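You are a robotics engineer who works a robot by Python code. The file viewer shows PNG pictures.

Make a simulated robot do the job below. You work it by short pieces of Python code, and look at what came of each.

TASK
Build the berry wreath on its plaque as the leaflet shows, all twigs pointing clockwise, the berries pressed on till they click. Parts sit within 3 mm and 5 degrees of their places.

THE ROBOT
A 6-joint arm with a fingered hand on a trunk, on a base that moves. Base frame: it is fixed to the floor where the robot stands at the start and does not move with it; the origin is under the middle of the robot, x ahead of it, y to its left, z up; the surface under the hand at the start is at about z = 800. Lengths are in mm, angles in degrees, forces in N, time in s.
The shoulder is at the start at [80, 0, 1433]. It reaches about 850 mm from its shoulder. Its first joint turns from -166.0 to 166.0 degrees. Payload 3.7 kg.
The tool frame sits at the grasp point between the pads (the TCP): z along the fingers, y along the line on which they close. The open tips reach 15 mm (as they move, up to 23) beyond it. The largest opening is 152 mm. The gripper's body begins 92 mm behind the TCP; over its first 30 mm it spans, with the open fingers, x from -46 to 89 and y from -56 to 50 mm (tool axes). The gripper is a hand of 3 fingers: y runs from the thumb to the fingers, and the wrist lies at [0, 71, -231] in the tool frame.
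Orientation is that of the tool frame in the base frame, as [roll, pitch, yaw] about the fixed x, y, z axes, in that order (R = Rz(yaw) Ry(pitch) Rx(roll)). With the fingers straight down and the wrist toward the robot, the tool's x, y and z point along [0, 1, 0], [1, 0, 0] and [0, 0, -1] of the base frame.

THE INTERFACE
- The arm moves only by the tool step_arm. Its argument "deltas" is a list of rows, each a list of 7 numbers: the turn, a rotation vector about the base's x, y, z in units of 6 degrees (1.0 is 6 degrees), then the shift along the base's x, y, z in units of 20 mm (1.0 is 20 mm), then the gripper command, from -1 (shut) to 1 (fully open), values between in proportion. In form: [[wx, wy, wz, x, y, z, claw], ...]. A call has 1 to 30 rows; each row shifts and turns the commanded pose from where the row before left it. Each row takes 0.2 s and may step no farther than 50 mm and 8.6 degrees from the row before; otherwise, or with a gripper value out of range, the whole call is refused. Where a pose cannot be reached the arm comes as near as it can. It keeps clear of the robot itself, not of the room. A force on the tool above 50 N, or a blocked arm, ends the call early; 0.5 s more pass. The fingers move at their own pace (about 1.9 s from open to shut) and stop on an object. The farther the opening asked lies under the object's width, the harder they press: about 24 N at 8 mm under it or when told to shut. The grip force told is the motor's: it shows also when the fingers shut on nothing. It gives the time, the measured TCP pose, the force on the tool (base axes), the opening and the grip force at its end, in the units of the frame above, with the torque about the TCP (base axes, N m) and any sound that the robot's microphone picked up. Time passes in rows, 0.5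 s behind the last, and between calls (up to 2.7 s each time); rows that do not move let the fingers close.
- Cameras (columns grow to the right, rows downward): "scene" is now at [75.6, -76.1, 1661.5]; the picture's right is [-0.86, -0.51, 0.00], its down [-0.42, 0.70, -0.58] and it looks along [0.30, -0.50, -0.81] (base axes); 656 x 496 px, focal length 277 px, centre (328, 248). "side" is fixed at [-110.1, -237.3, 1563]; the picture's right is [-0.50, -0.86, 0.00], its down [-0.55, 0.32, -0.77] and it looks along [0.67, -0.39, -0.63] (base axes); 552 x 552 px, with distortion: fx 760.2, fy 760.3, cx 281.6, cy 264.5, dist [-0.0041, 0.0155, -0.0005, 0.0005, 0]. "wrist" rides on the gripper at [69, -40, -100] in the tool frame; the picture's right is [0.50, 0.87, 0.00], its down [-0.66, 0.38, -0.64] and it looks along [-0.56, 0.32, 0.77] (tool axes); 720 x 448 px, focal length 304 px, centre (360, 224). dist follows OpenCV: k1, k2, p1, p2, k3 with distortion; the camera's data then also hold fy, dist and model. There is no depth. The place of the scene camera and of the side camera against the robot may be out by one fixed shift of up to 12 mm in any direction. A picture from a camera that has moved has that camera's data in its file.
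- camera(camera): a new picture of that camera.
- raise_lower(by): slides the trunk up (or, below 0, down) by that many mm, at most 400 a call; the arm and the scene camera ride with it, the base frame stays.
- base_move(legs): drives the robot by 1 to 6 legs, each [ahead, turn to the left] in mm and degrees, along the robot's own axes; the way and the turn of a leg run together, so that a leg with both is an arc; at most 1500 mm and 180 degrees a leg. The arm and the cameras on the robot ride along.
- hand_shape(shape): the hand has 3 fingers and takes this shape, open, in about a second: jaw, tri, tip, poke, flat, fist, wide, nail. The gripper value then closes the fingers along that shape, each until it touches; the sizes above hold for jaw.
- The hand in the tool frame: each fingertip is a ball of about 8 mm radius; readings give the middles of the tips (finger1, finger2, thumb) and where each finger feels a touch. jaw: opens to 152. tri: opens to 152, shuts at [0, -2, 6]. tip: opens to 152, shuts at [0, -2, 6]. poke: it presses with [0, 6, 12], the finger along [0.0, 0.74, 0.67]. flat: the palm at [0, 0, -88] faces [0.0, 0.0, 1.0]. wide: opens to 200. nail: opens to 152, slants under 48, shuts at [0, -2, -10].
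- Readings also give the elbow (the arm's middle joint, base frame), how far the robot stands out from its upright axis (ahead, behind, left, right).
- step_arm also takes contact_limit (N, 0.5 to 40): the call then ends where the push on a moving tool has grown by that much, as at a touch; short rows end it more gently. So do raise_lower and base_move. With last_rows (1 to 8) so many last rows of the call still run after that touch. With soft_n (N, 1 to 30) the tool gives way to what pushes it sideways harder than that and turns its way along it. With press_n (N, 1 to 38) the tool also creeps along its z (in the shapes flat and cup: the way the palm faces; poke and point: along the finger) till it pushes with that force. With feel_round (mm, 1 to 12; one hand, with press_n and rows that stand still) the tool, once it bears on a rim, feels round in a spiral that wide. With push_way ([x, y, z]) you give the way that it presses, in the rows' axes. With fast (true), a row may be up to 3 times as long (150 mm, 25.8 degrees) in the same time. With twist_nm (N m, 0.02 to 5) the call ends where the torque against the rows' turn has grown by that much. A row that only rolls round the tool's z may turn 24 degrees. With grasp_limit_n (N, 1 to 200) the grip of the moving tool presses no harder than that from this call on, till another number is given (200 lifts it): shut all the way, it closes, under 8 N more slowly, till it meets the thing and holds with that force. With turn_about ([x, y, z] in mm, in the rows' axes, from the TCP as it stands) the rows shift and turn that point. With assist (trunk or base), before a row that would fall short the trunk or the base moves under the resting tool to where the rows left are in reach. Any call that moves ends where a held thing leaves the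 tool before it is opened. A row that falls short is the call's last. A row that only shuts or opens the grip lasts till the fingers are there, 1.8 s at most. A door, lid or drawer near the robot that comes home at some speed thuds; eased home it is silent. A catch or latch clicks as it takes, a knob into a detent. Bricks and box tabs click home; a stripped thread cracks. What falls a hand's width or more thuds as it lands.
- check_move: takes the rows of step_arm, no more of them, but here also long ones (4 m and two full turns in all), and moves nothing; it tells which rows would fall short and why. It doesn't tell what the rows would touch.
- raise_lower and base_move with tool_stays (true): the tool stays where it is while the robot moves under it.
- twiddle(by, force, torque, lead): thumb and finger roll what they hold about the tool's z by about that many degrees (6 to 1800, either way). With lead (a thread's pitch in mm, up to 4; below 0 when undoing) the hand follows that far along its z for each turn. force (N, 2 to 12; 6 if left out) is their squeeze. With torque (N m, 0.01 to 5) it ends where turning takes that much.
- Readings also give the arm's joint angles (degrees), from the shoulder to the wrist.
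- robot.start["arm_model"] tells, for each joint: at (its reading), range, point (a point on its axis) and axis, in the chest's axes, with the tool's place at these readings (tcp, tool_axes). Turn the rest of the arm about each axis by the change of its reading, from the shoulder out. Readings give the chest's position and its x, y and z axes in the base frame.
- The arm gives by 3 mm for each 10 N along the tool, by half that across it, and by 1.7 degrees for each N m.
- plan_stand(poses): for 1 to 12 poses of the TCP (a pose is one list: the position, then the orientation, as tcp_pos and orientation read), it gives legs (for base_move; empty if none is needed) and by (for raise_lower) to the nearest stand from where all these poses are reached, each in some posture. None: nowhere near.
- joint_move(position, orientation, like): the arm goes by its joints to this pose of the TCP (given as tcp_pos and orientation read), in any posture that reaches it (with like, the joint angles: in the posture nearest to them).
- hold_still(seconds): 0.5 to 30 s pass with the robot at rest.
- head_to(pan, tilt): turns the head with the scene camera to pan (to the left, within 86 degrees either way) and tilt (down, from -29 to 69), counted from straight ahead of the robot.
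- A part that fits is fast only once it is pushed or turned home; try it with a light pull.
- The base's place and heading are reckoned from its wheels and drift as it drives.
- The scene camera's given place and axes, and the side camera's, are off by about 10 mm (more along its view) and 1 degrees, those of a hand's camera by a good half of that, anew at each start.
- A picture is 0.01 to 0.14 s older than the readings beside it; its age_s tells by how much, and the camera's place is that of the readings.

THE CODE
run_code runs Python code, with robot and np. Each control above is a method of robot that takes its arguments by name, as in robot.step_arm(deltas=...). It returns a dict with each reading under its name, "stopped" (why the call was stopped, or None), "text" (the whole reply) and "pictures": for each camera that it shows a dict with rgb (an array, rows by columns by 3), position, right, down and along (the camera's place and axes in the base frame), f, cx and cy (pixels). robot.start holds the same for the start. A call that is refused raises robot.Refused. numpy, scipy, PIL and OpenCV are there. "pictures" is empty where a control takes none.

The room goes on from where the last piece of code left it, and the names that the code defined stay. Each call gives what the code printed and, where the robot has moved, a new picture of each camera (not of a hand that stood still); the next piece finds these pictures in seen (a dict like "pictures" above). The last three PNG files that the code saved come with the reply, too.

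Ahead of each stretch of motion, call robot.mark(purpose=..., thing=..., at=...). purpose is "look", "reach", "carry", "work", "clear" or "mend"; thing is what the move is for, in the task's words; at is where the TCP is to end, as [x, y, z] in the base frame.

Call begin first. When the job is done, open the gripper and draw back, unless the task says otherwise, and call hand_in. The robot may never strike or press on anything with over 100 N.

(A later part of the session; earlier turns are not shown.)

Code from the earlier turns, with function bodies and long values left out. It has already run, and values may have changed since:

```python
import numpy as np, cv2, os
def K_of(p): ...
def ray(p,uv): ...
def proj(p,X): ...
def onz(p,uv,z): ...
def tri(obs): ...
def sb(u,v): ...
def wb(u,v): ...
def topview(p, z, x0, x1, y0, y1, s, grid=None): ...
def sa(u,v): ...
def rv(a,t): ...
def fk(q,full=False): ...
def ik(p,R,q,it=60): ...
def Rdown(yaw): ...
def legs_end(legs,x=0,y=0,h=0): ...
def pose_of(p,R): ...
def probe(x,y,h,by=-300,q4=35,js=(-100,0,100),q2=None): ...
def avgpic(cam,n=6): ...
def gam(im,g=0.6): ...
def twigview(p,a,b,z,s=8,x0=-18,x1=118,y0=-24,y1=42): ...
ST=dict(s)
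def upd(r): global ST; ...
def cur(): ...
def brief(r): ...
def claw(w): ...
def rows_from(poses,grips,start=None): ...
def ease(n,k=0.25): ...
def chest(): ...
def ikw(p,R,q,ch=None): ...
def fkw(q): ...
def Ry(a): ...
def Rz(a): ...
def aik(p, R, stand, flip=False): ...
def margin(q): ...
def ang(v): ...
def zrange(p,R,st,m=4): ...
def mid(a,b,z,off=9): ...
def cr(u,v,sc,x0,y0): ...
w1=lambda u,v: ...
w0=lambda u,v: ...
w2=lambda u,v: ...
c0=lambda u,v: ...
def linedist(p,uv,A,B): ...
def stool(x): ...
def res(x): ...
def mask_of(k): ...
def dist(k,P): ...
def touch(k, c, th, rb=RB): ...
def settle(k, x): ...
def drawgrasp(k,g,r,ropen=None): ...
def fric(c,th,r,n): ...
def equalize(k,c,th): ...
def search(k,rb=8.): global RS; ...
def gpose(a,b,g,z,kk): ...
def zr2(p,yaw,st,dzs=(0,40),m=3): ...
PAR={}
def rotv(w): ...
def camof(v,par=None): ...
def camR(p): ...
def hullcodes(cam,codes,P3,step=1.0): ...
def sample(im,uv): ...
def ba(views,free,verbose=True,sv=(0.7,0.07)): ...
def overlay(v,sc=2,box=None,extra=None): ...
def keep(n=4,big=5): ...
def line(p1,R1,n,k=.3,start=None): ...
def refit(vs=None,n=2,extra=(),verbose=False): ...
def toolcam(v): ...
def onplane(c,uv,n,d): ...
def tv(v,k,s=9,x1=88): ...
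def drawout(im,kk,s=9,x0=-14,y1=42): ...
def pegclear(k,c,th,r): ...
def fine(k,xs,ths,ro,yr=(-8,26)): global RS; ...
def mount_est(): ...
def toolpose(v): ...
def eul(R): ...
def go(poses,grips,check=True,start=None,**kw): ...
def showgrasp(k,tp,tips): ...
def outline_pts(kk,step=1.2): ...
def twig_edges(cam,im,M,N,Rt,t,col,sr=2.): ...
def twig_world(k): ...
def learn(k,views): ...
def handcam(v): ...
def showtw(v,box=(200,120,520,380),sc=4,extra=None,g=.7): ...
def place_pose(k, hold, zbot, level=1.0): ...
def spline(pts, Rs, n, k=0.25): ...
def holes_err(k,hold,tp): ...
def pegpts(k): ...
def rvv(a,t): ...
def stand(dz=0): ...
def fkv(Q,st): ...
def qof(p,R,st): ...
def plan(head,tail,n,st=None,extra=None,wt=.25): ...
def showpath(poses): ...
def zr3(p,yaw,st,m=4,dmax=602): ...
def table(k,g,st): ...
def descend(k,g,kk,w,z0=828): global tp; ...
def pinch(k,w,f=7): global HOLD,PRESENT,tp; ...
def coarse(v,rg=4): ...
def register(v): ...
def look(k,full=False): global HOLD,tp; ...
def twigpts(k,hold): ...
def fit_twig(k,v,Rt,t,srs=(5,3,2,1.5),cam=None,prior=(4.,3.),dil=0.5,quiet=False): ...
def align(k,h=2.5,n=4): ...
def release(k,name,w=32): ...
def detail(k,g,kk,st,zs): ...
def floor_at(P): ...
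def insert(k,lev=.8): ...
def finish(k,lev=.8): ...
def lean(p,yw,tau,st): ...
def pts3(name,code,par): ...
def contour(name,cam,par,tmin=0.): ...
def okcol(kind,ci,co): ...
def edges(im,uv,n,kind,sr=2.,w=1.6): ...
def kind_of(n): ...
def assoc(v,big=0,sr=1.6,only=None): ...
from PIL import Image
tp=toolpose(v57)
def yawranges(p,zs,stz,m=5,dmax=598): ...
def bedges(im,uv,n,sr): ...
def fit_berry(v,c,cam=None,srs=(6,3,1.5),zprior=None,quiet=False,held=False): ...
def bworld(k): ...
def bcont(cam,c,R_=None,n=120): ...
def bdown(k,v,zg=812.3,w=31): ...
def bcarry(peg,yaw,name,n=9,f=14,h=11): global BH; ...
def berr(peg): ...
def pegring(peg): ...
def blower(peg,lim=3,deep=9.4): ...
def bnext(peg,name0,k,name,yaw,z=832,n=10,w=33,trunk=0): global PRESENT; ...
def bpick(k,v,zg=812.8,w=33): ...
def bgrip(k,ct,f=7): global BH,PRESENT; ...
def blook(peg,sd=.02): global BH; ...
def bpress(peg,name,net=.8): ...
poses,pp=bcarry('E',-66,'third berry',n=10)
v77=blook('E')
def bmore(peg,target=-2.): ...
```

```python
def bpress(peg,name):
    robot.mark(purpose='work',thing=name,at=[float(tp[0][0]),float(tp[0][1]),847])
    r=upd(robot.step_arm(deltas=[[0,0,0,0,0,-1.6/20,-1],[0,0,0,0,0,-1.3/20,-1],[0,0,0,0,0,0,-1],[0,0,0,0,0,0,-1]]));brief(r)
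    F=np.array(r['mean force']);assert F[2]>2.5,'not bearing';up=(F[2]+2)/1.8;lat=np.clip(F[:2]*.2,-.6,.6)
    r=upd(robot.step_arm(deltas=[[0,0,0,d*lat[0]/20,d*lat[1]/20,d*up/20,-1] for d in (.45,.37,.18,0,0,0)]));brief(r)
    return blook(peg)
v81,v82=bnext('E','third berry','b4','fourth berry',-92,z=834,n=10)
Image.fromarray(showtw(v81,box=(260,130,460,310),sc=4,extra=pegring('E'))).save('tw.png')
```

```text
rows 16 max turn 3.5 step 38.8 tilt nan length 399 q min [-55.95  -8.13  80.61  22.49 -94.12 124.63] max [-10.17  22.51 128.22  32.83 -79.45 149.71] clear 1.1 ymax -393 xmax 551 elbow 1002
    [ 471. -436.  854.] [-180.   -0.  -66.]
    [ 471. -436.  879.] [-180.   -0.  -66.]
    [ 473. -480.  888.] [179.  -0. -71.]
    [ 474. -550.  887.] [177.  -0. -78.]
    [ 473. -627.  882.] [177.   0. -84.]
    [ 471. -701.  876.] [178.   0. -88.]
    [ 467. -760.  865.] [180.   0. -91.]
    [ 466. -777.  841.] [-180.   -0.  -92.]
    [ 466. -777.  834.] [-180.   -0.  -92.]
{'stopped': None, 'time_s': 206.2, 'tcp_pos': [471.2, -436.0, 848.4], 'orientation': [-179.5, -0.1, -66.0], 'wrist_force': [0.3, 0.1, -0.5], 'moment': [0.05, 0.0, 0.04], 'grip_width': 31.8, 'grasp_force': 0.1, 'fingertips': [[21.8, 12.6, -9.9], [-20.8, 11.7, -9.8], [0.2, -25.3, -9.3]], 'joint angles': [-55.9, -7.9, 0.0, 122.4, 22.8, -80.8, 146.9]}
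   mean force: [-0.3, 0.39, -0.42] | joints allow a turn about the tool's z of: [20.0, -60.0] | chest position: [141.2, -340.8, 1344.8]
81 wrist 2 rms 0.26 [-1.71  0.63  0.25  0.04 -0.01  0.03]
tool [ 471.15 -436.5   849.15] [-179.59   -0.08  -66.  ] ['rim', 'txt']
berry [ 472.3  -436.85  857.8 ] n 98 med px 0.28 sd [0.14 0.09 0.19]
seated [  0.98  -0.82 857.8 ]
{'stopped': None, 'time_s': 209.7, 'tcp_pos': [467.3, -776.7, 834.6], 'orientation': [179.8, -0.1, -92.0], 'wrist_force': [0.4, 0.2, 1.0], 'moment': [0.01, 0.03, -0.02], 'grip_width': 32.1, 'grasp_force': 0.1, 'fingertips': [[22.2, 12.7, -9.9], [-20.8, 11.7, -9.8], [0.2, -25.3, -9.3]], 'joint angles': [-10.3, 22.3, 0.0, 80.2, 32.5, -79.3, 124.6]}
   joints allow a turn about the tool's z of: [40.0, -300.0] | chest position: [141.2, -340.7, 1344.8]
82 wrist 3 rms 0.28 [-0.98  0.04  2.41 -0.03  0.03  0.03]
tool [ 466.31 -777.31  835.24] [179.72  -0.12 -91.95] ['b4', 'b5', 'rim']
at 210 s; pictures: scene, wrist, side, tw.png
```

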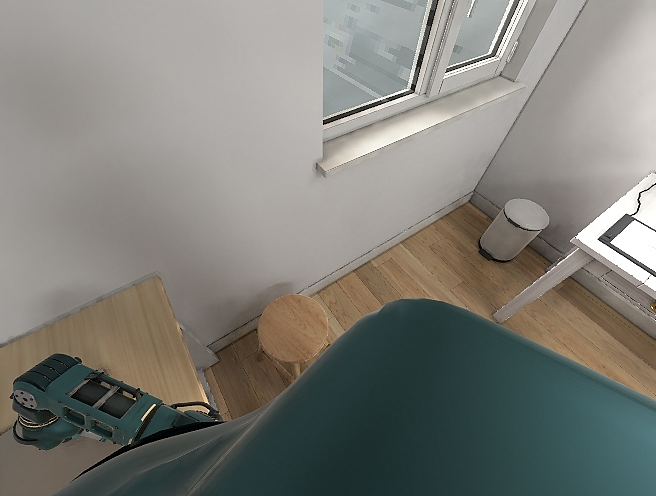

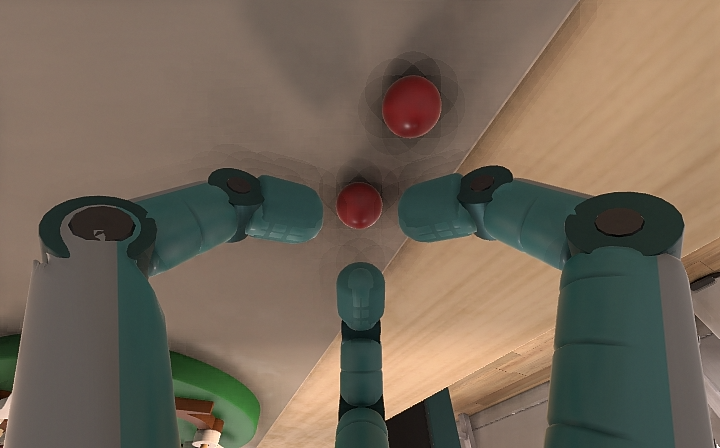

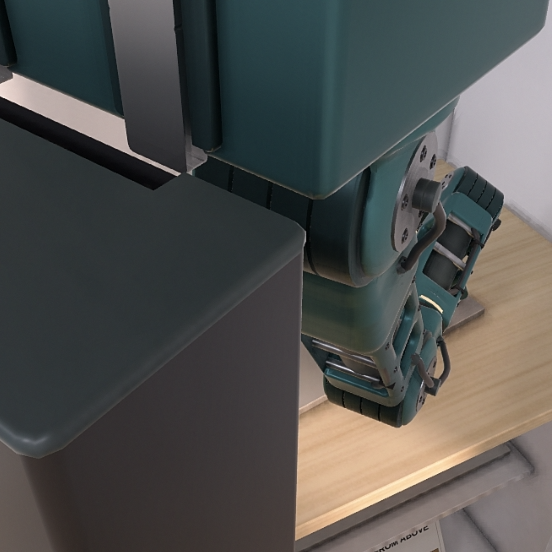

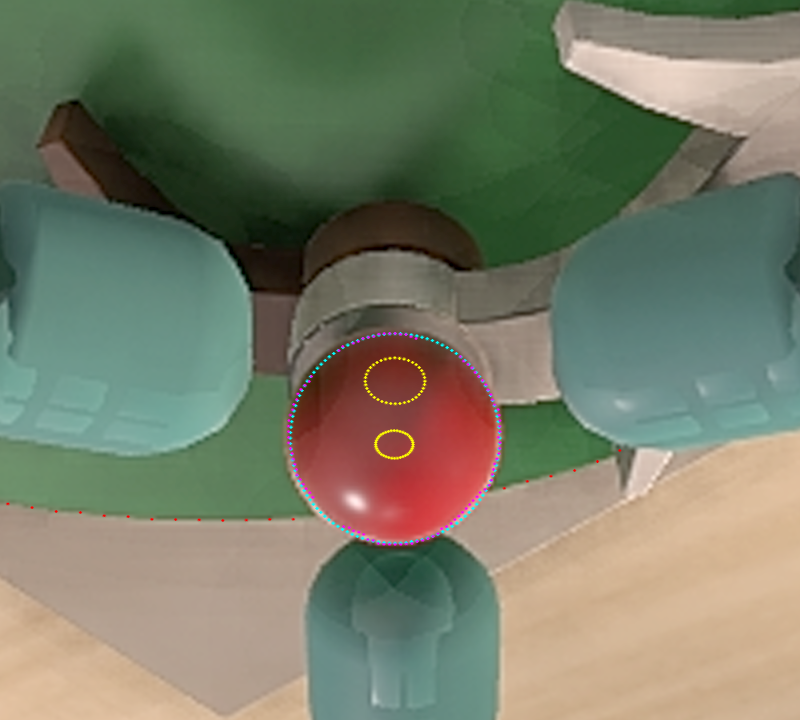

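```python
def bdown(k,v,zg=812.3,w=31):
    c=fit_berry(v,bworld(k),cam=camof(v),zprior=(819.7,.01));Rg=Rdown(eul(tp[1])[2])
    zs=tp[0][2]+(zg-tp[0][2])*np.array([.12,.38,.66,.88,1.]);f=[.6,.9,1,1,1]
    r=go([(np.r_[tp[0][:2]+(c[:2]-tp[0][:2])*f_,z],Rg) for z,f_ in zip(zs,f)],claw(w),start=tp)
    v=look(None);ct=fit_berry(v,tp[1].T@(c-tp[0]),zprior=((tp[1].T@(c-tp[0]))[2],.01));return v,ct
def held_ok(): return ST['grasp_force']>4 and 15<ST['grip_width']<20.5 and len(ST.get('touch',[]))==3 and all(t_ is not None for t_ in ST['touch'])
v84=bpick('b4',v82)
Image.fromarray(showtw(v84,box=(260,130,460,310),sc=3)).save('tw0.png')
assert held_ok()
poses,pp=bcarry('B',-72,'fourth berry',n=10);showpath(poses)
robot.mark(purpose='carry',thing='fourth berry',at=[float(pp[0]),float(pp[1]),848])
r=go(poses,-1,start=tp,grasp_limit_n=14)
v85=blook('B')
Image.fromarray(showtw(v85,box=(260,130,460,310),sc=5,extra=pegring('B'))).save('tw.png')
```

```text
berry [ 466.27 -776.6   819.7 ] n 101 med px 0.23 sd [0.03 0.03 0.01]
{'stopped': None, 'time_s': 211.0, 'tcp_pos': [465.9, -775.4, 811.5], 'orientation': [-179.9, 0.2, -92.0], 'wrist_force': [0.3, 0.4, 0.2], 'moment': [0.02, 0.01, 0.02], 'grip_width': 32.1, 'grasp_force': 0.1, 'fingertips': [[22.2, 12.7, -9.9], [-20.8, 11.7, -9.8], [0.2, -25.3, -9.3]], 'joint angles': [-10.1, 22.1, 0.0, 75.4, 33.6, -75.2, 121.8]}
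   joints allow a turn about the tool's z of: [40.0, -90.0] | chest position: [141.1, -340.9, 1344.8]
83 wrist 2 rms 0.33 [ 0.16  0.55 -0.43  0.07 -0.01  0.  ]
tool [ 466.03 -776.22  810.66] [-179.95    0.28  -91.95] ['b5', 'rim']
berry [ 0.49 -0.16 -9.04] n 75 med px 0.20 sd [0.03 0.03 0.01]
{'stopped': None, 'time_s': 212.6, 'tcp_pos': [465.9, -775.3, 811.7], 'orientation': [-179.9, 0.2, -92.0], 'wrist_force': [-0.7, -0.2, -0.1], 'moment': [-0.02, -0.02, 0.03], 'grip_width': 16.5, 'grasp_force': 6.7, 'fingertips': [[14.4, 7.4, -10.2], [-14.0, 7.7, -10.5], [0.5, -16.0, -11.3]], 'joint angles': [-10.1, 22.1, 0.0, 75.4, 33.6, -75.3, 121.8]}
   mean force: [-0.15, 0.14, 0.28] | touch: [[9.2, 5.4, -8.3], [-8.4, 5.4, -8.5], [0.2, -9.9, -10.1]] | joints allow a turn about the tool's z of: [40.0, -90.0] | chest position: [141.1, -340.8, 1344.8]
84 wrist 2 rms 0.26 [ 0.34  0.46 -0.52  0.07 -0.04 -0.01]
tool [ 466.29 -776.11  810.84] [-179.9     0.27  -91.96] ['b5', 'rim']
berry [ 0.91  0.28 -8.86] n 38 med px 0.13 sd [0.04 0.05 0.02]
rows 16 max turn 2.3 step 37.4 tilt nan length 392 q min [-53.93  19.81  75.7   20.44 -90.08 121.85] max [-10.09  22.55  96.78  33.69 -75.45 150.22] clear -2.7 ymax -443 xmax 705 elbow 1036
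    [ 466. -776.  817.] [-180.    0.  -92.]
    [ 466. -776.  845.] [-180.    0.  -92.]
    [ 490. -742.  880.] [180.   1. -89.]
    [ 525. -686.  890.] [178.   2. -84.]
    [ 563. -621.  892.] [178.   2. -80.]
    [ 597. -558.  891.] [178.   1. -76.]
    [ 624. -507.  886.] [180.   0. -73.]
    [ 631. -493.  871.] [-180.   -0.  -72.]
    [ 631. -493.  867.] [-180.   -0.  -72.]
{'stopped': None, 'time_s': 216.1, 'tcp_pos': [631.6, -493.1, 868.4], 'orientation': [179.8, -0.3, -72.1], 'wrist_force': [-1.1, 0.9, 0.0], 'moment': [0.01, 0.0, -0.02], 'grip_width': 15.7, 'grasp_force': 13.7, 'fingertips': [[13.8, 7.9, -11.3], [-12.5, 7.7, -11.3], [-0.1, -15.1, -10.9]], 'joint angles': [-54.1, 19.9, 0.0, 91.4, 20.3, -76.7, 149.3]}
   touch: [[8.7, 5.1, -10.0], [-8.2, 4.5, -10.0], [0.0, -10.5, -10.4]] | joints allow a turn about the tool's z of: [20.0, -80.0] | chest position: [141.2, -340.9, 1344.8]
85 wrist 3 rms 0.52 [-0.03  0.13  0.25 -0.04  0.02 -0.01]
tool [ 631.02 -492.62  868.43] [179.9   -0.32 -72.04] ['rim', 'hang', 'txt']
berry [ 0.83  0.36 -8.86] n 63 med px 0.31 sd [0.04 0.04 0.02]
berry-peg dx,dy, bottom over tip [-0.13  0.25 12.26] centre z 877.30
at 216 s; pictures: scene, wrist, side, tw0.png, tw.png
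```

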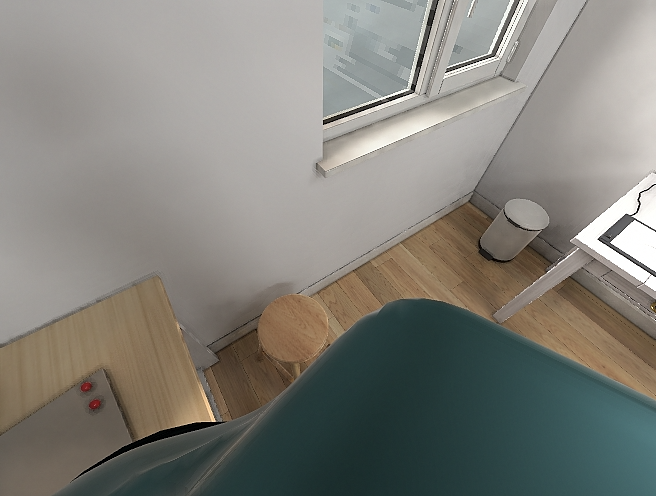

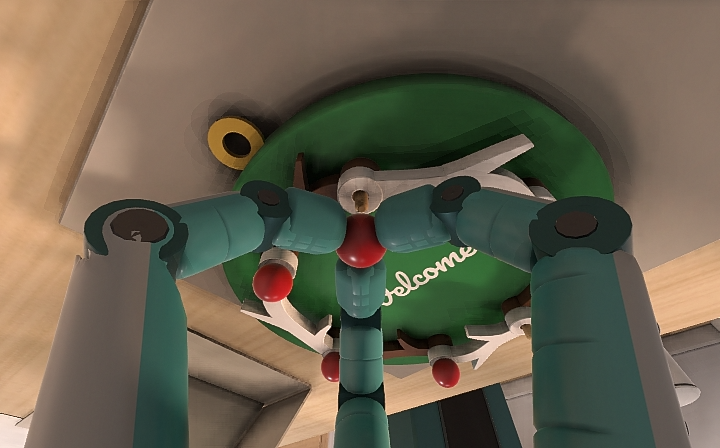

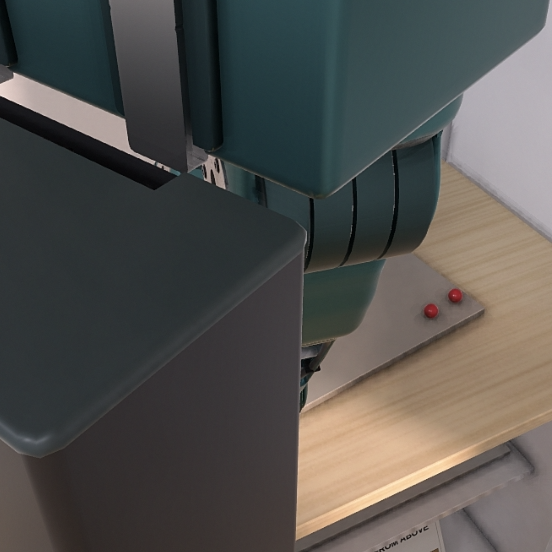

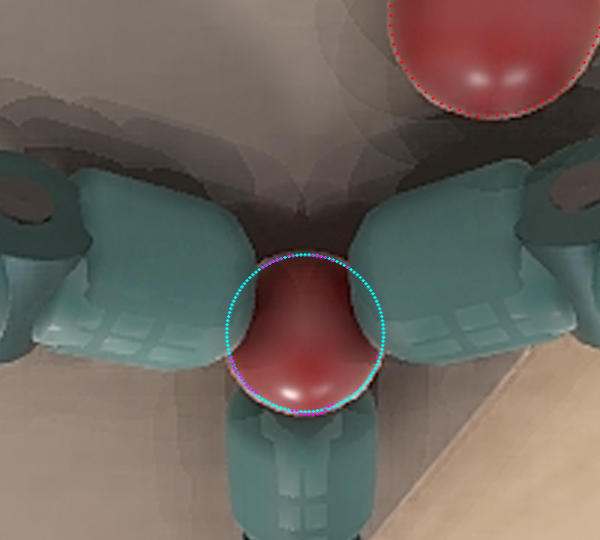

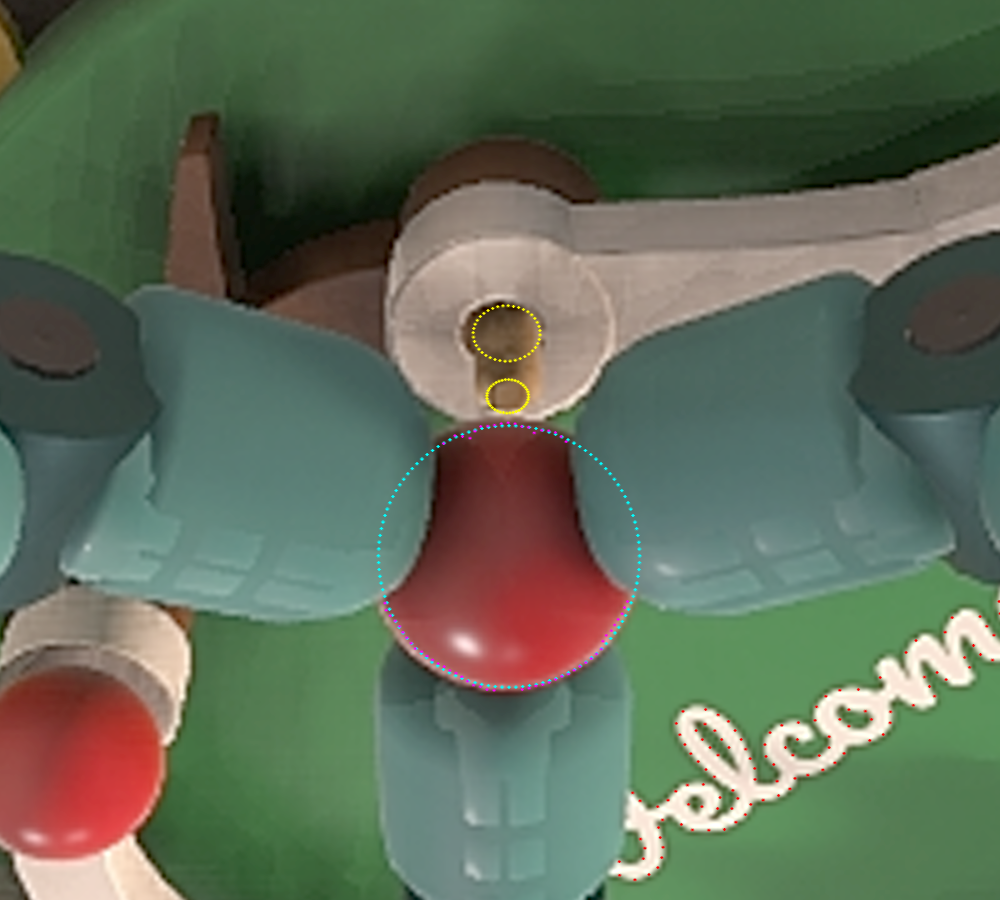

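```python
v86=blower('B')
if 'snap' in ST['text']: v87=bpress('B','fourth berry')
```

```text
berry-peg dx,dy, bottom over tip [-0.13  0.25 12.26] centre z 877.30
{'stopped': None, 'time_s': 218.4, 'tcp_pos': [631.5, -494.1, 848.5], 'orientation': [179.9, -0.3, -72.1], 'wrist_force': [-1.1, -0.6, 1.7], 'moment': [0.01, -0.01, 0.03], 'grip_width': 15.7, 'grasp_force': 14.2, 'fingertips': [[13.8, 7.9, -11.3], [-12.5, 7.7, -11.3], [-0.1, -15.1, -10.9]], 'joint angles': [-54.0, 19.2, 0.0, 87.8, 20.8, -72.7, 147.6]}
   touch: [[8.9, 4.9, -10.7], [-7.5, 4.9, -9.6], [-0.6, -10.3, -9.9]] | joints allow a turn about the tool's z of: [20.0, -90.0] | chest position: [140.9, -340.8, 1344.9] | heard: snap
86 wrist 3 rms 0.55 [ 0.39 -0.46  0.22 -0.05  0.08 -0.06]
tool [ 631.13 -493.26  847.39] [179.99  -0.38 -72.04] ['rim', 'hang', 'txt']
berry [ 0.53  0.47 -8.87] n 64 med px 0.27 sd [0.04 0.04 0.02]
berry-peg dx,dy, bottom over tip [-0.22 -0.14 -8.79] centre z 856.26
{'stopped': None, 'time_s': 219.7, 'tcp_pos': [632.5, -493.5, 846.4], 'orientation': [-179.9, -0.5, -71.9], 'wrist_force': [-0.5, 0.0, 7.5], 'moment': [-0.04, -0.01, -0.02], 'grip_width': 16.4, 'grasp_force': 13.6, 'fingertips': [[13.0, 8.0, -10.8], [-12.5, 7.7, -11.3], [-0.1, -15.1, -10.9]], 'joint angles': [-54.0, 19.2, 0.0, 87.5, 20.8, -72.3, 147.4]}
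   mean force: [-1.06, -0.17, 7.72] | touch: [[8.9, 4.3, -10.1], [-8.2, 4.8, -10.0], [0.6, -9.5, -9.2]] | joints allow a turn about the tool's z of: [20.0, -100.0] | chest position: [140.3, -340.3, 1344.9]
{'stopped': None, 'time_s': 221.4, 'tcp_pos': [632.0, -494.0, 847.8], 'orientation': [179.9, -0.3, -72.0], 'wrist_force': [-0.1, 0.3, -2.3], 'moment': [0.05, -0.03, 0.02], 'grip_width': 15.8, 'grasp_force': 14.4, 'fingertips': [[13.5, 7.6, -11.1], [-12.5, 7.7, -11.3], [-0.1, -15.1, -10.9]], 'joint angles': [-54.0, 19.3, 0.0, 87.9, 20.8, -72.9, 147.7]}
   mean force: [0.21, 0.1, -1.57] | touch: [[10.0, 4.2, -10.9], [-7.2, 4.6, -10.1], [0.4, -8.8, -9.6]] | joints allow a turn about the tool's z of: [20.0, -90.0] | chest position: [140.1, -341.1, 1345.9]
87 wrist 3 rms 0.58 [ 0.35 -0.39  0.28 -0.04  0.07 -0.04]
tool [ 631.16 -493.25  847.95] [179.92  -0.33 -72.04] ['rim', 'hang', 'txt']
berry [ 0.84  0.3  -8.86] n 60 med px 0.27 sd [0.05 0.05 0.02]
berry-peg dx,dy, bottom over tip [ 0.08 -0.37 -8.22] centre z 856.82
at 221 s; pictures: scene, wrist, side
```

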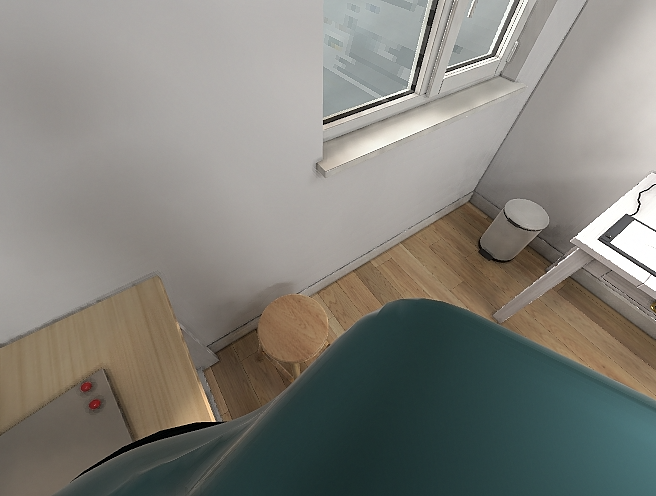

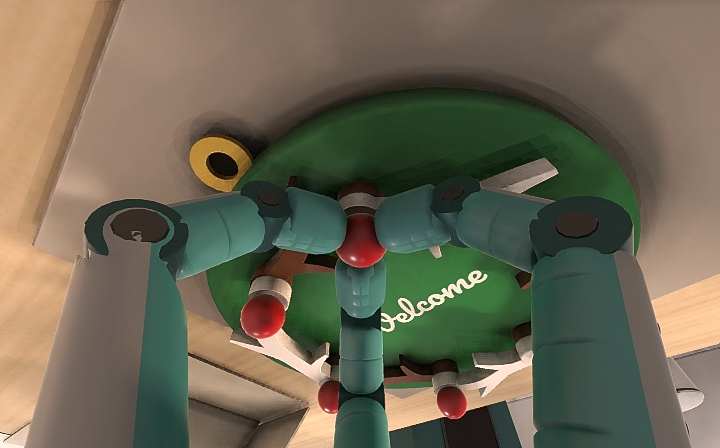

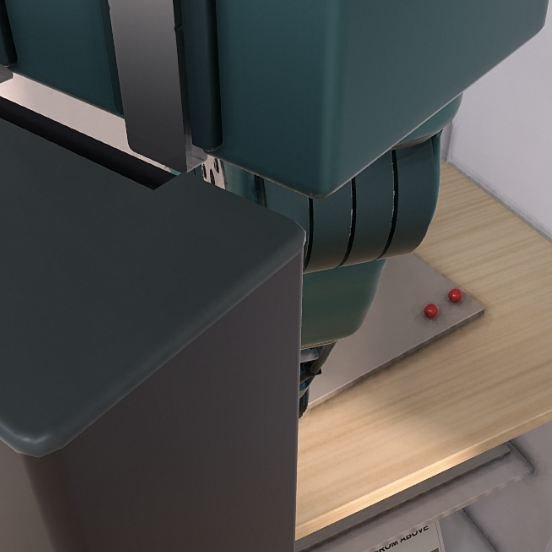

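```python
v88,v89=bnext('B','fourth berry','b5','fifth berry',-90,z=834,n=11)
Image.fromarray(showtw(v88,box=(260,130,460,310),sc=4,extra=pegring('B'))).save('tw.png')
```

```text
rows 17 max turn 2.0 step 38.1 tilt nan length 426 q min [-54.13  19.22  65.82  20.08 -88.39 117.16] max [ -7.46  30.7   94.35  35.15 -72.73 150.09] clear 1.2 ymax -443 xmax 705 elbow 1035
    [ 631. -493.  854.] [180.  -0. -72.]
    [ 631. -493.  879.] [180.  -0. -72.]
    [ 615. -532.  889.] [179.   1. -74.]
    [ 587. -593.  888.] [177.   2. -77.]
    [ 555. -661.  884.] [177.   2. -81.]
    [ 521. -728.  879.] [177.   2. -84.]
    [ 490. -787.  872.] [179.   1. -88.]
    [ 470. -823.  856.] [-180.   -0.  -90.]
    [ 470. -823.  834.] [-180.   -0.  -90.]
    [ 470. -823.  834.] [-180.   -0.  -90.]
{'stopped': None, 'time_s': 222.7, 'tcp_pos': [632.5, -493.7, 848.6], 'orientation': [179.9, -0.3, -72.0], 'wrist_force': [0.3, 0.3, 0.6], 'moment': [-0.01, 0.0, 0.01], 'grip_width': 32.6, 'grasp_force': 0.0, 'fingertips': [[21.7, 12.1, -10.5], [-21.1, 12.1, -10.2], [0.6, -25.2, -10.2]], 'joint angles': [-54.0, 19.3, 0.0, 88.0, 20.7, -73.0, 147.7]}
   mean force: [-0.17, -0.04, -0.7] | joints allow a turn about the tool's z of: [20.0, -90.0] | chest position: [139.9, -341.1, 1345.9]
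88 wrist 2 rms 0.18 [-0.23  1.09  0.35  0.01 -0.06 -0.01]
tool [ 631.23 -493.27  848.56] [179.92  -0.29 -72.  ] ['rim', 'txt']
berry [ 631.57 -494.3   857.16] n 116 med px 0.38 sd [0.16 0.13 0.21]
seated [  0.51  -0.58 857.16]
{'stopped': None, 'time_s': 226.5, 'tcp_pos': [469.6, -822.5, 832.6], 'orientation': [-179.8, 0.3, -90.0], 'wrist_force': [-0.4, 0.6, 0.3], 'moment': [0.0, 0.0, 0.01], 'grip_width': 32.7, 'grasp_force': 0.1, 'fingertips': [[21.7, 12.7, -9.9], [-21.1, 12.1, -10.2], [0.6, -25.2, -10.2]], 'joint angles': [-7.2, 30.8, 0.0, 65.5, 35.5, -77.1, 117.0]}
   joints allow a turn about the tool's z of: [40.0, -60.0] | chest position: [139.8, -341.1, 1345.9]
89 wrist 3 rms 0.31 [ 0.42  1.13  0.29 -0.03 -0.    0.01]
tool [ 469.79 -823.06  833.93] [-179.84    0.3   -89.97] ['b5', 'b6', 'rim']
at 227 s; pictures: scene, wrist, side, tw.png
```

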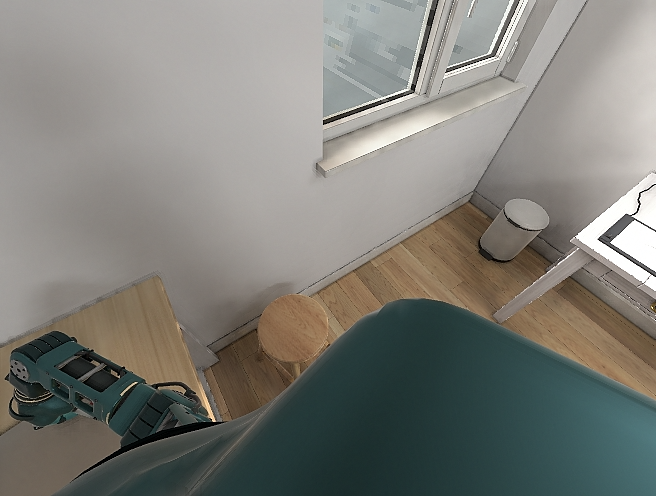

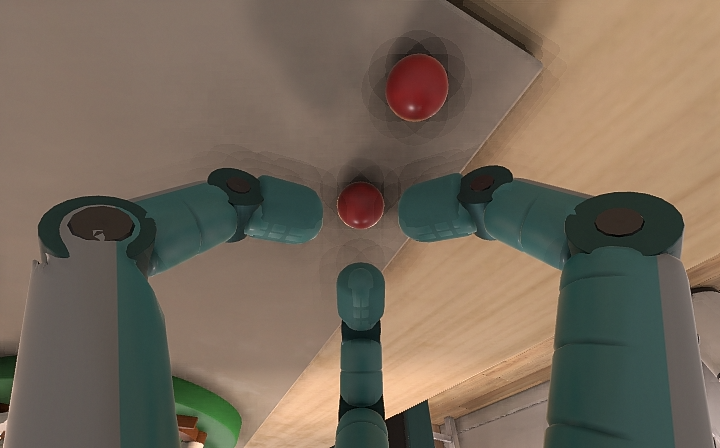

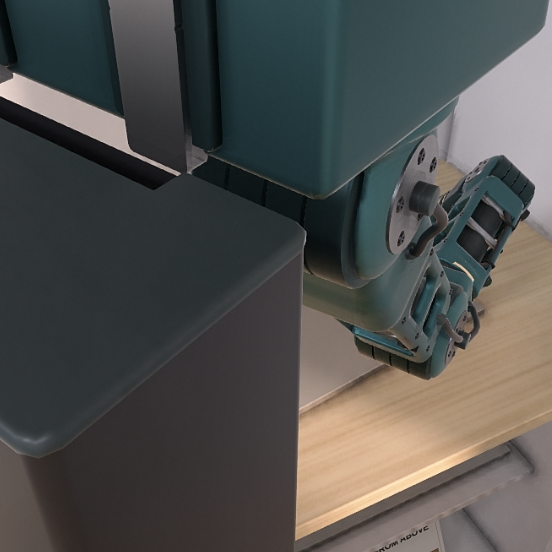

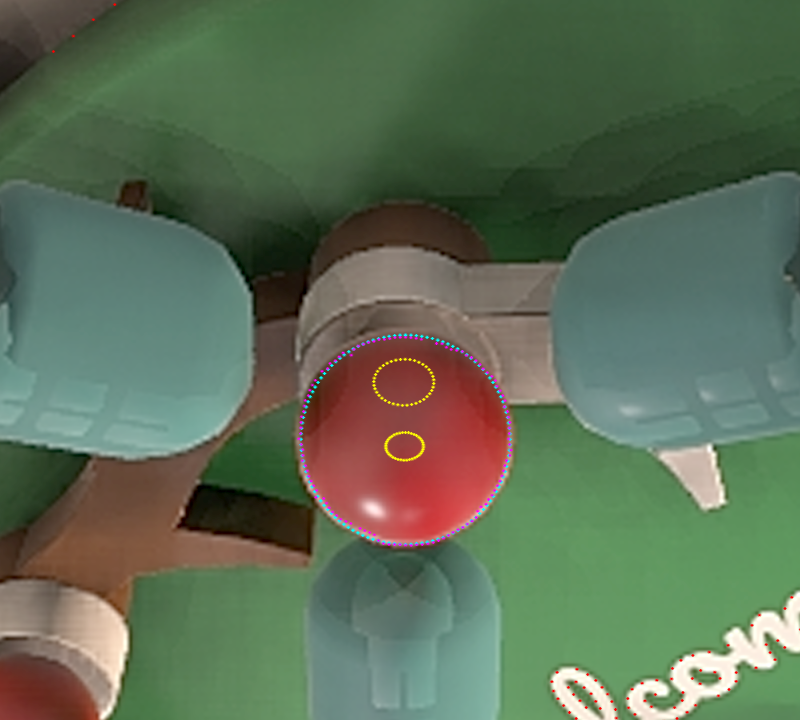

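```python
v91=bpick('b5',v89,zg=813.3)
Image.fromarray(showtw(v91,box=(260,130,460,310),sc=3)).save('tw0.png')
assert held_ok()
poses,pp=bcarry('D',-76,'fifth berry',n=10);showpath(poses)
robot.mark(purpose='carry',thing='fifth berry',at=[float(pp[0]),float(pp[1]),848])
r=go(poses,-1,start=tp,grasp_limit_n=14)
v92=blook('D')
Image.fromarray(showtw(v92,box=(260,130,460,310),sc=5,extra=pegring('D'))).save('tw.png')
```

```text
berry [ 469.74 -823.47  819.7 ] n 93 med px 0.13 sd [0.03 0.03 0.01]
{'stopped': None, 'time_s': 227.9, 'tcp_pos': [469.9, -824.5, 814.0], 'orientation': [179.9, -0.1, -89.9], 'wrist_force': [0.4, -0.2, -0.1], 'moment': [0.02, 0.02, 0.04], 'grip_width': 32.7, 'grasp_force': 0.0, 'fingertips': [[21.7, 12.7, -9.9], [-21.1, 12.1, -10.2], [0.6, -25.2, -10.2]], 'joint angles': [-7.4, 31.0, 0.0, 60.8, 35.7, -73.1, 114.3]}
   joints allow a turn about the tool's z of: [40.0, -50.0] | chest position: [139.8, -341.2, 1345.9]
90 wrist 2 rms 0.31 [-0.19  0.72 -2.33  0.05  0.01  0.02]
tool [ 469.19 -823.57  812.91] [179.93  -0.1  -89.98] ['b6', 'rim']
berry [ 0.06 -0.51 -6.79] n 70 med px 0.15 sd [0.03 0.03 0.01]
{'stopped': None, 'time_s': 229.5, 'tcp_pos': [469.9, -824.3, 814.1], 'orientation': [179.9, 0.0, -90.0], 'wrist_force': [0.0, -0.2, 0.3], 'moment': [0.03, 0.0, -0.02], 'grip_width': 16.8, 'grasp_force': 6.8, 'fingertips': [[13.4, 8.6, -9.7], [-12.9, 8.3, -11.2], [0.0, -17.2, -11.8]], 'joint angles': [-7.4, 31.0, 0.0, 60.8, 35.7, -73.1, 114.3]}
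   mean force: [-0.11, 0.08, 0.01] | touch: [[7.1, 3.7, -8.0], [-7.9, 4.3, -8.9], [-0.8, -11.3, -8.8]] | joints allow a turn about the tool's z of: [40.0, -50.0] | chest position: [139.7, -341.1, 1345.9]
91 wrist 2 rms 0.24 [-0.09  0.52 -2.63  0.07 -0.01 -0.  ]
tool [ 469.35 -823.65  812.72] [179.96  -0.09 -89.99] ['b6', 'rim']
berry [ 0.77 -0.84 -6.98] n 51 med px 0.28 sd [0.04 0.06 0.02]
rows 16 max turn 2.0 step 36.7 tilt nan length 382 q min [-44.03  -3.52  60.65  23.4  -94.58 114.22] max [ -7.49  30.92 124.68  35.84 -72.9  148.44] clear -2.4 ymax -451 xmax 555 elbow 1003
    [ 469. -824.  819.] [180.  -0. -90.]
    [ 469. -824.  847.] [180.  -0. -90.]
    [ 473. -785.  879.] [179.   1. -88.]
    [ 476. -721.  889.] [178.   1. -86.]
    [ 478. -649.  891.] [178.   0. -84.]
    [ 478. -578.  891.] [178.   0. -81.]
    [ 476. -520.  887.] [180.  -0. -77.]
    [ 475. -504.  873.] [-180.   -0.  -76.]
    [ 475. -504.  869.] [-180.   -0.  -76.]
{'stopped': None, 'time_s': 233.1, 'tcp_pos': [476.3, -503.7, 869.4], 'orientation': [-180.0, -0.3, -76.4], 'wrist_force': [-0.1, 0.2, 0.1], 'moment': [0.02, 0.01, -0.03], 'grip_width': 15.8, 'grasp_force': 13.9, 'fingertips': [[13.4, 8.6, -9.7], [-13.1, 8.0, -10.2], [0.2, -15.9, -10.9]], 'joint angles': [-44.2, -3.7, 0.0, 123.1, 23.0, -85.9, 147.6]}
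   touch: [[9.3, 2.9, -5.2], [-7.8, 4.7, -5.9], [-1.6, -10.8, -7.3]] | joints allow a turn about the tool's z of: [20.0, -50.0] | chest position: [139.8, -341.0, 1345.9]
92 wrist 2 rms 0.15 [-0.36 -0.21  0.52 -0.01  0.    0.02]
tool [ 475.16 -504.21  870.02] [-179.92   -0.3   -76.33] ['rim', 'txt']
berry [ 0.14 -0.58 -6.98] n 54 med px 0.34 sd [0.06 0.04 0.02]
berry-peg dx,dy, bottom over tip [-0.53  0.76 11.96] centre z 877.00
at 233 s; pictures: scene, wrist, side, tw0.png, tw.png
```

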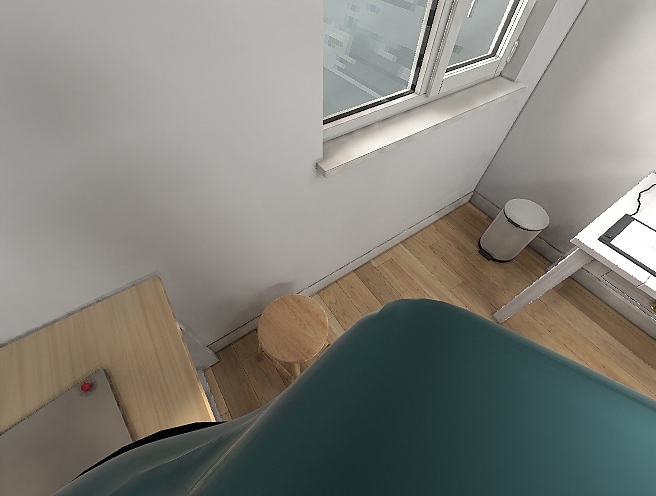

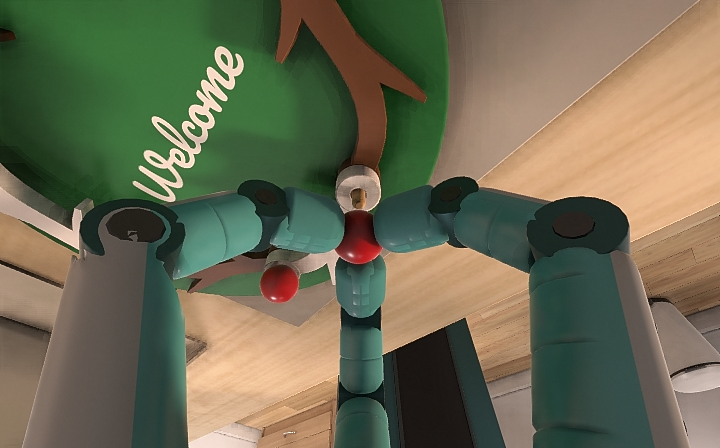

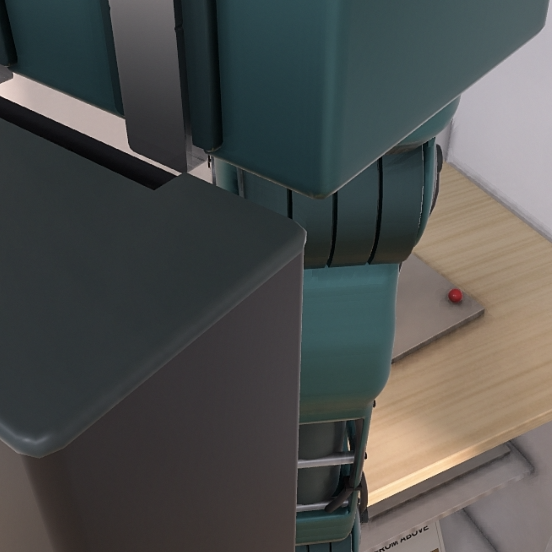

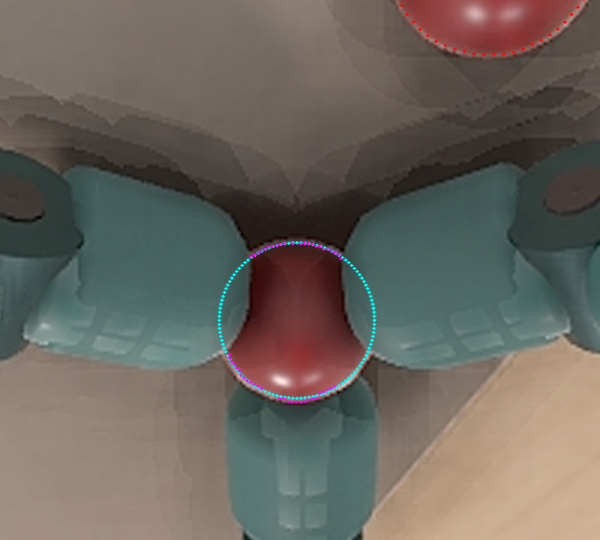

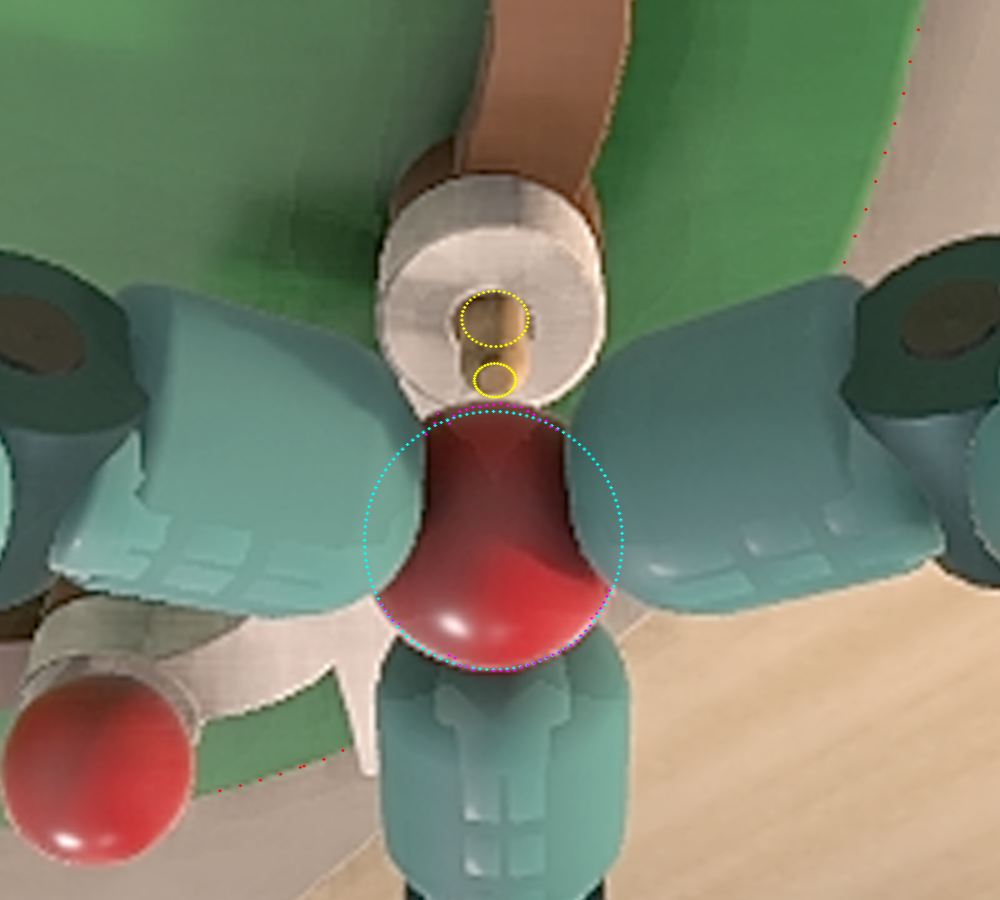

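```python
v93=blower('D')
if 'snap' in ST['text']: v94=bpress('D','fifth berry')
```

```text
berry-peg dx,dy, bottom over tip [-0.53  0.76 11.96] centre z 877.00
{'stopped': "stopped in row 9: the force on the tool changed by as much as was asked; the commanded pose now lies on the row's line, as far along as the tool got", 'time_s': 235.7, 'tcp_pos': [476.6, -504.0, 850.0], 'orientation': [180.0, -0.4, -75.9], 'wrist_force': [0.0, 0.2, 0.4], 'moment': [-0.03, 0.0, -0.03], 'grip_width': 15.6, 'grasp_force': 14.6, 'fingertips': [[12.3, 7.7, -11.1], [-13.1, 8.0, -10.2], [0.2, -15.9, -10.9]], 'joint angles': [-43.9, -4.7, 0.0, 119.4, 23.6, -82.0, 145.1]}
   touch: [[9.0, 2.7, -6.4], [-8.1, 5.4, -8.0], [-1.0, -10.7, -7.5]] | joints allow a turn about the tool's z of: [20.0, -50.0] | chest position: [139.7, -341.1, 1345.9] | heard: snap | stopped in row 9: the force on the tool changed by as much as was asked; the commanded pose now lies on the row's line, as far along as the tool got
93 wrist 2 rms 0.23 [-0.13  0.14 -0.43  0.02  0.    0.02]
tool [ 475.78 -504.98  849.7 ] [-180.     -0.31  -75.93] ['rim', 'txt']
berry [ 0.47 -0.57 -6.99] n 47 med px 0.26 sd [0.05 0.05 0.02]
berry-peg dx,dy, bottom over tip [ 0.16 -0.33 -8.35] centre z 856.69
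{'stopped': None, 'time_s': 237.0, 'tcp_pos': [476.7, -504.1, 849.8], 'orientation': [-179.7, -0.4, -75.9], 'wrist_force': [-0.6, 0.8, 3.9], 'moment': [-0.02, -0.02, -0.01], 'grip_width': 16.0, 'grasp_force': 13.8, 'fingertips': [[12.3, 7.7, -11.1], [-13.1, 8.0, -10.2], [0.2, -15.9, -10.9]], 'joint angles': [-43.9, -4.7, 0.0, 119.3, 23.6, -81.7, 145.0]}
   mean force: [-0.5, -0.26, 4.2] | touch: [[9.5, 2.8, -6.1], [-7.8, 4.8, -7.7], [-1.3, -10.7, -7.0]] | joints allow a turn about the tool's z of: [20.0, -60.0] | chest position: [140.1, -340.4, 1346.0]
{'stopped': None, 'time_s': 238.7, 'tcp_pos': [476.6, -504.1, 850.0], 'orientation': [179.9, -0.4, -76.0], 'wrist_force': [-0.1, -0.9, 0.7], 'moment': [-0.01, 0.0, 0.02], 'grip_width': 15.4, 'grasp_force': 14.0, 'fingertips': [[12.3, 7.7, -11.1], [-13.1, 8.0, -10.2], [0.2, -15.9, -10.9]], 'joint angles': [-43.9, -4.7, 0.0, 119.4, 23.6, -81.9, 145.1]}
   mean force: [0.03, -0.23, 0.36] | touch: [[8.8, 3.2, -6.4], [-8.5, 5.3, -7.5], [-1.3, -11.1, -6.5]] | joints allow a turn about the tool's z of: [20.0, -50.0] | chest position: [140.6, -340.6, 1346.0]
94 wrist 2 rms 0.21 [-0.15  0.09 -0.4   0.02  0.    0.02]
tool [ 475.79 -504.96  849.7 ] [-179.99   -0.34  -75.93] ['rim', 'txt']
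berry [ 0.45 -0.51 -6.99] n 48 med px 0.29 sd [0.05 0.05 0.02]
berry-peg dx,dy, bottom over tip [ 0.11 -0.29 -8.34] centre z 856.70
at 239 s; pictures: scene, wrist, side
```

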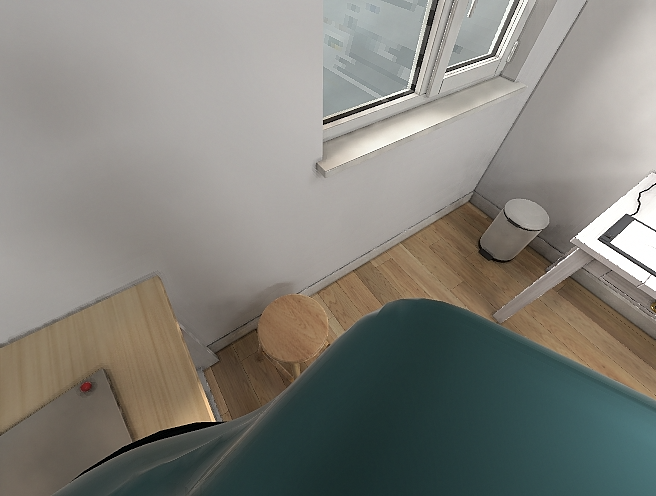

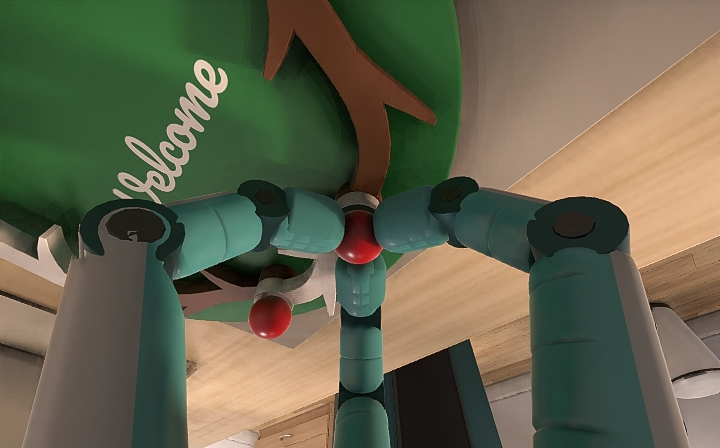

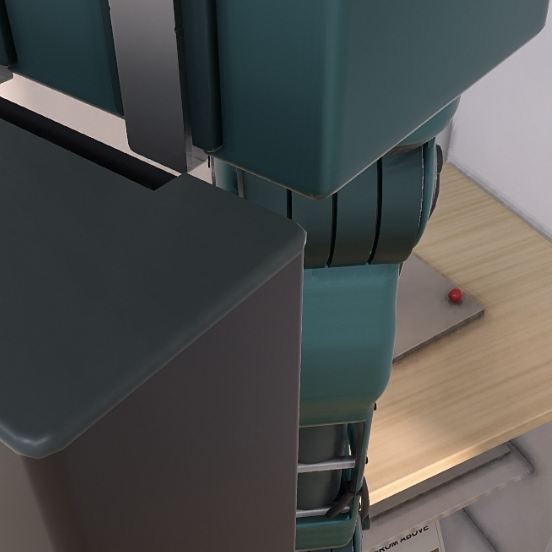

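```python
v95=bmore('D')
```

```text
{'stopped': None, 'time_s': 240.0, 'tcp_pos': [476.6, -504.1, 850.2], 'orientation': [179.9, -0.4, -76.0], 'wrist_force': [-0.5, 0.9, -2.4], 'moment': [-0.02, -0.02, -0.01], 'grip_width': 15.3, 'grasp_force': 14.2, 'fingertips': [[13.1, 8.6, -9.1], [-13.1, 8.0, -10.2], [0.2, -15.9, -10.9]], 'joint angles': [-43.9, -4.7, 0.0, 119.5, 23.6, -82.0, 145.2]}
   mean force: [0.02, -0.09, -2.41] | touch: [[8.9, 2.4, -6.1], [-8.6, 4.5, -7.8], [-1.5, -11.0, -7.2]] | joints allow a turn about the tool's z of: [20.0, -50.0] | chest position: [140.7, -340.4, 1345.4]
95 wrist 2 rms 0.20 [-0.12  0.17 -0.46  0.02  0.    0.02]
tool [ 475.78 -504.95  849.9 ] [179.98  -0.31 -75.93] ['rim', 'txt']
berry [ 0.68 -0.59 -6.99] n 50 med px 0.14 sd [0.04 0.04 0.02]
berry-peg dx,dy, bottom over tip [ 0.23 -0.49 -8.15] centre z 856.89
at 240 s; pictures: scene, wrist, side
```

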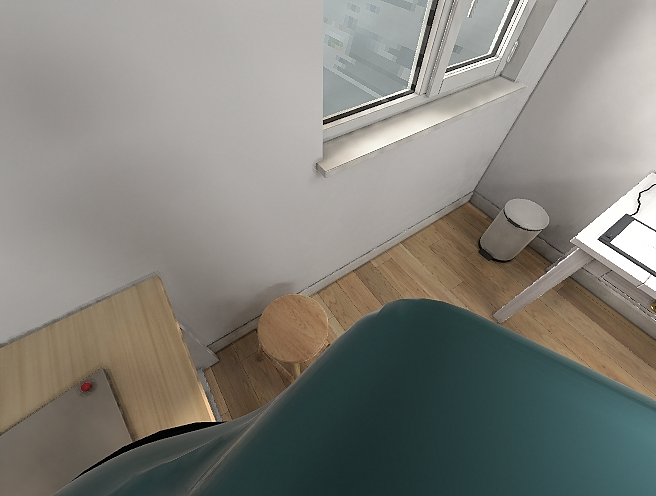

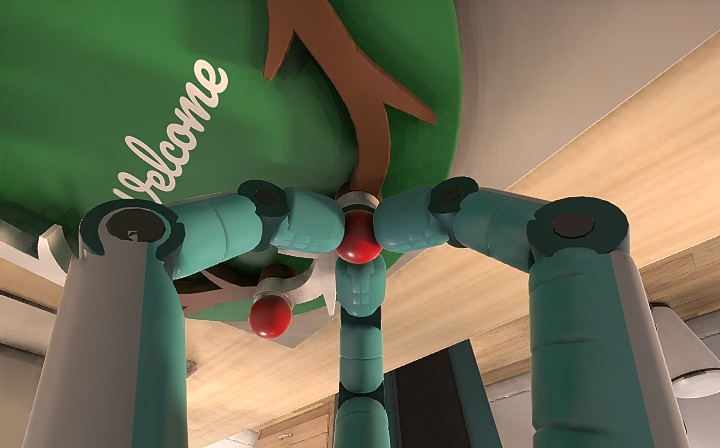

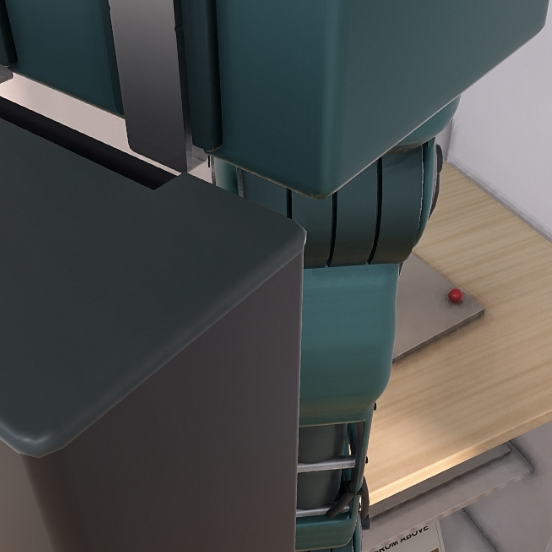

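```python
sc=seen['scene']
for uv in ((160,275),(2,346),(105,370)): print(uv,onz(sc,np.array(uv,float),800))
st=stand()
for y in (-95,-105,-115,-125): print(y,[(round(aik(np.r_[PAR['b6'],z],Rdown(y),st)[1]),margin(aik(np.r_[PAR['b6'],z],Rdown(y),st)[0]).round(1)) for z in (811,834,860)])
```

```text
(160, 275) [  258.16 -1121.64   800.  ]
(2, 346) [  675.8  -1157.26   800.  ]
(105, 370) [ 464.86 -919.97  800.  ]
-95 [(596, np.float64(34.0)), (584, np.float64(43.3)), (572, np.float64(42.3))]
-105 [(587, np.float64(41.1)), (576, np.float64(46.4)), (564, np.float64(42.9))]
-115 [(580, np.float64(37.4)), (569, np.float64(34.3)), (556, np.float64(31.4))]
-125 [(575, np.float64(23.8)), (563, np.float64(21.4)), (551, np.float64(19.4))]
at 240 s; pictures: none, as the robot has not moved
```

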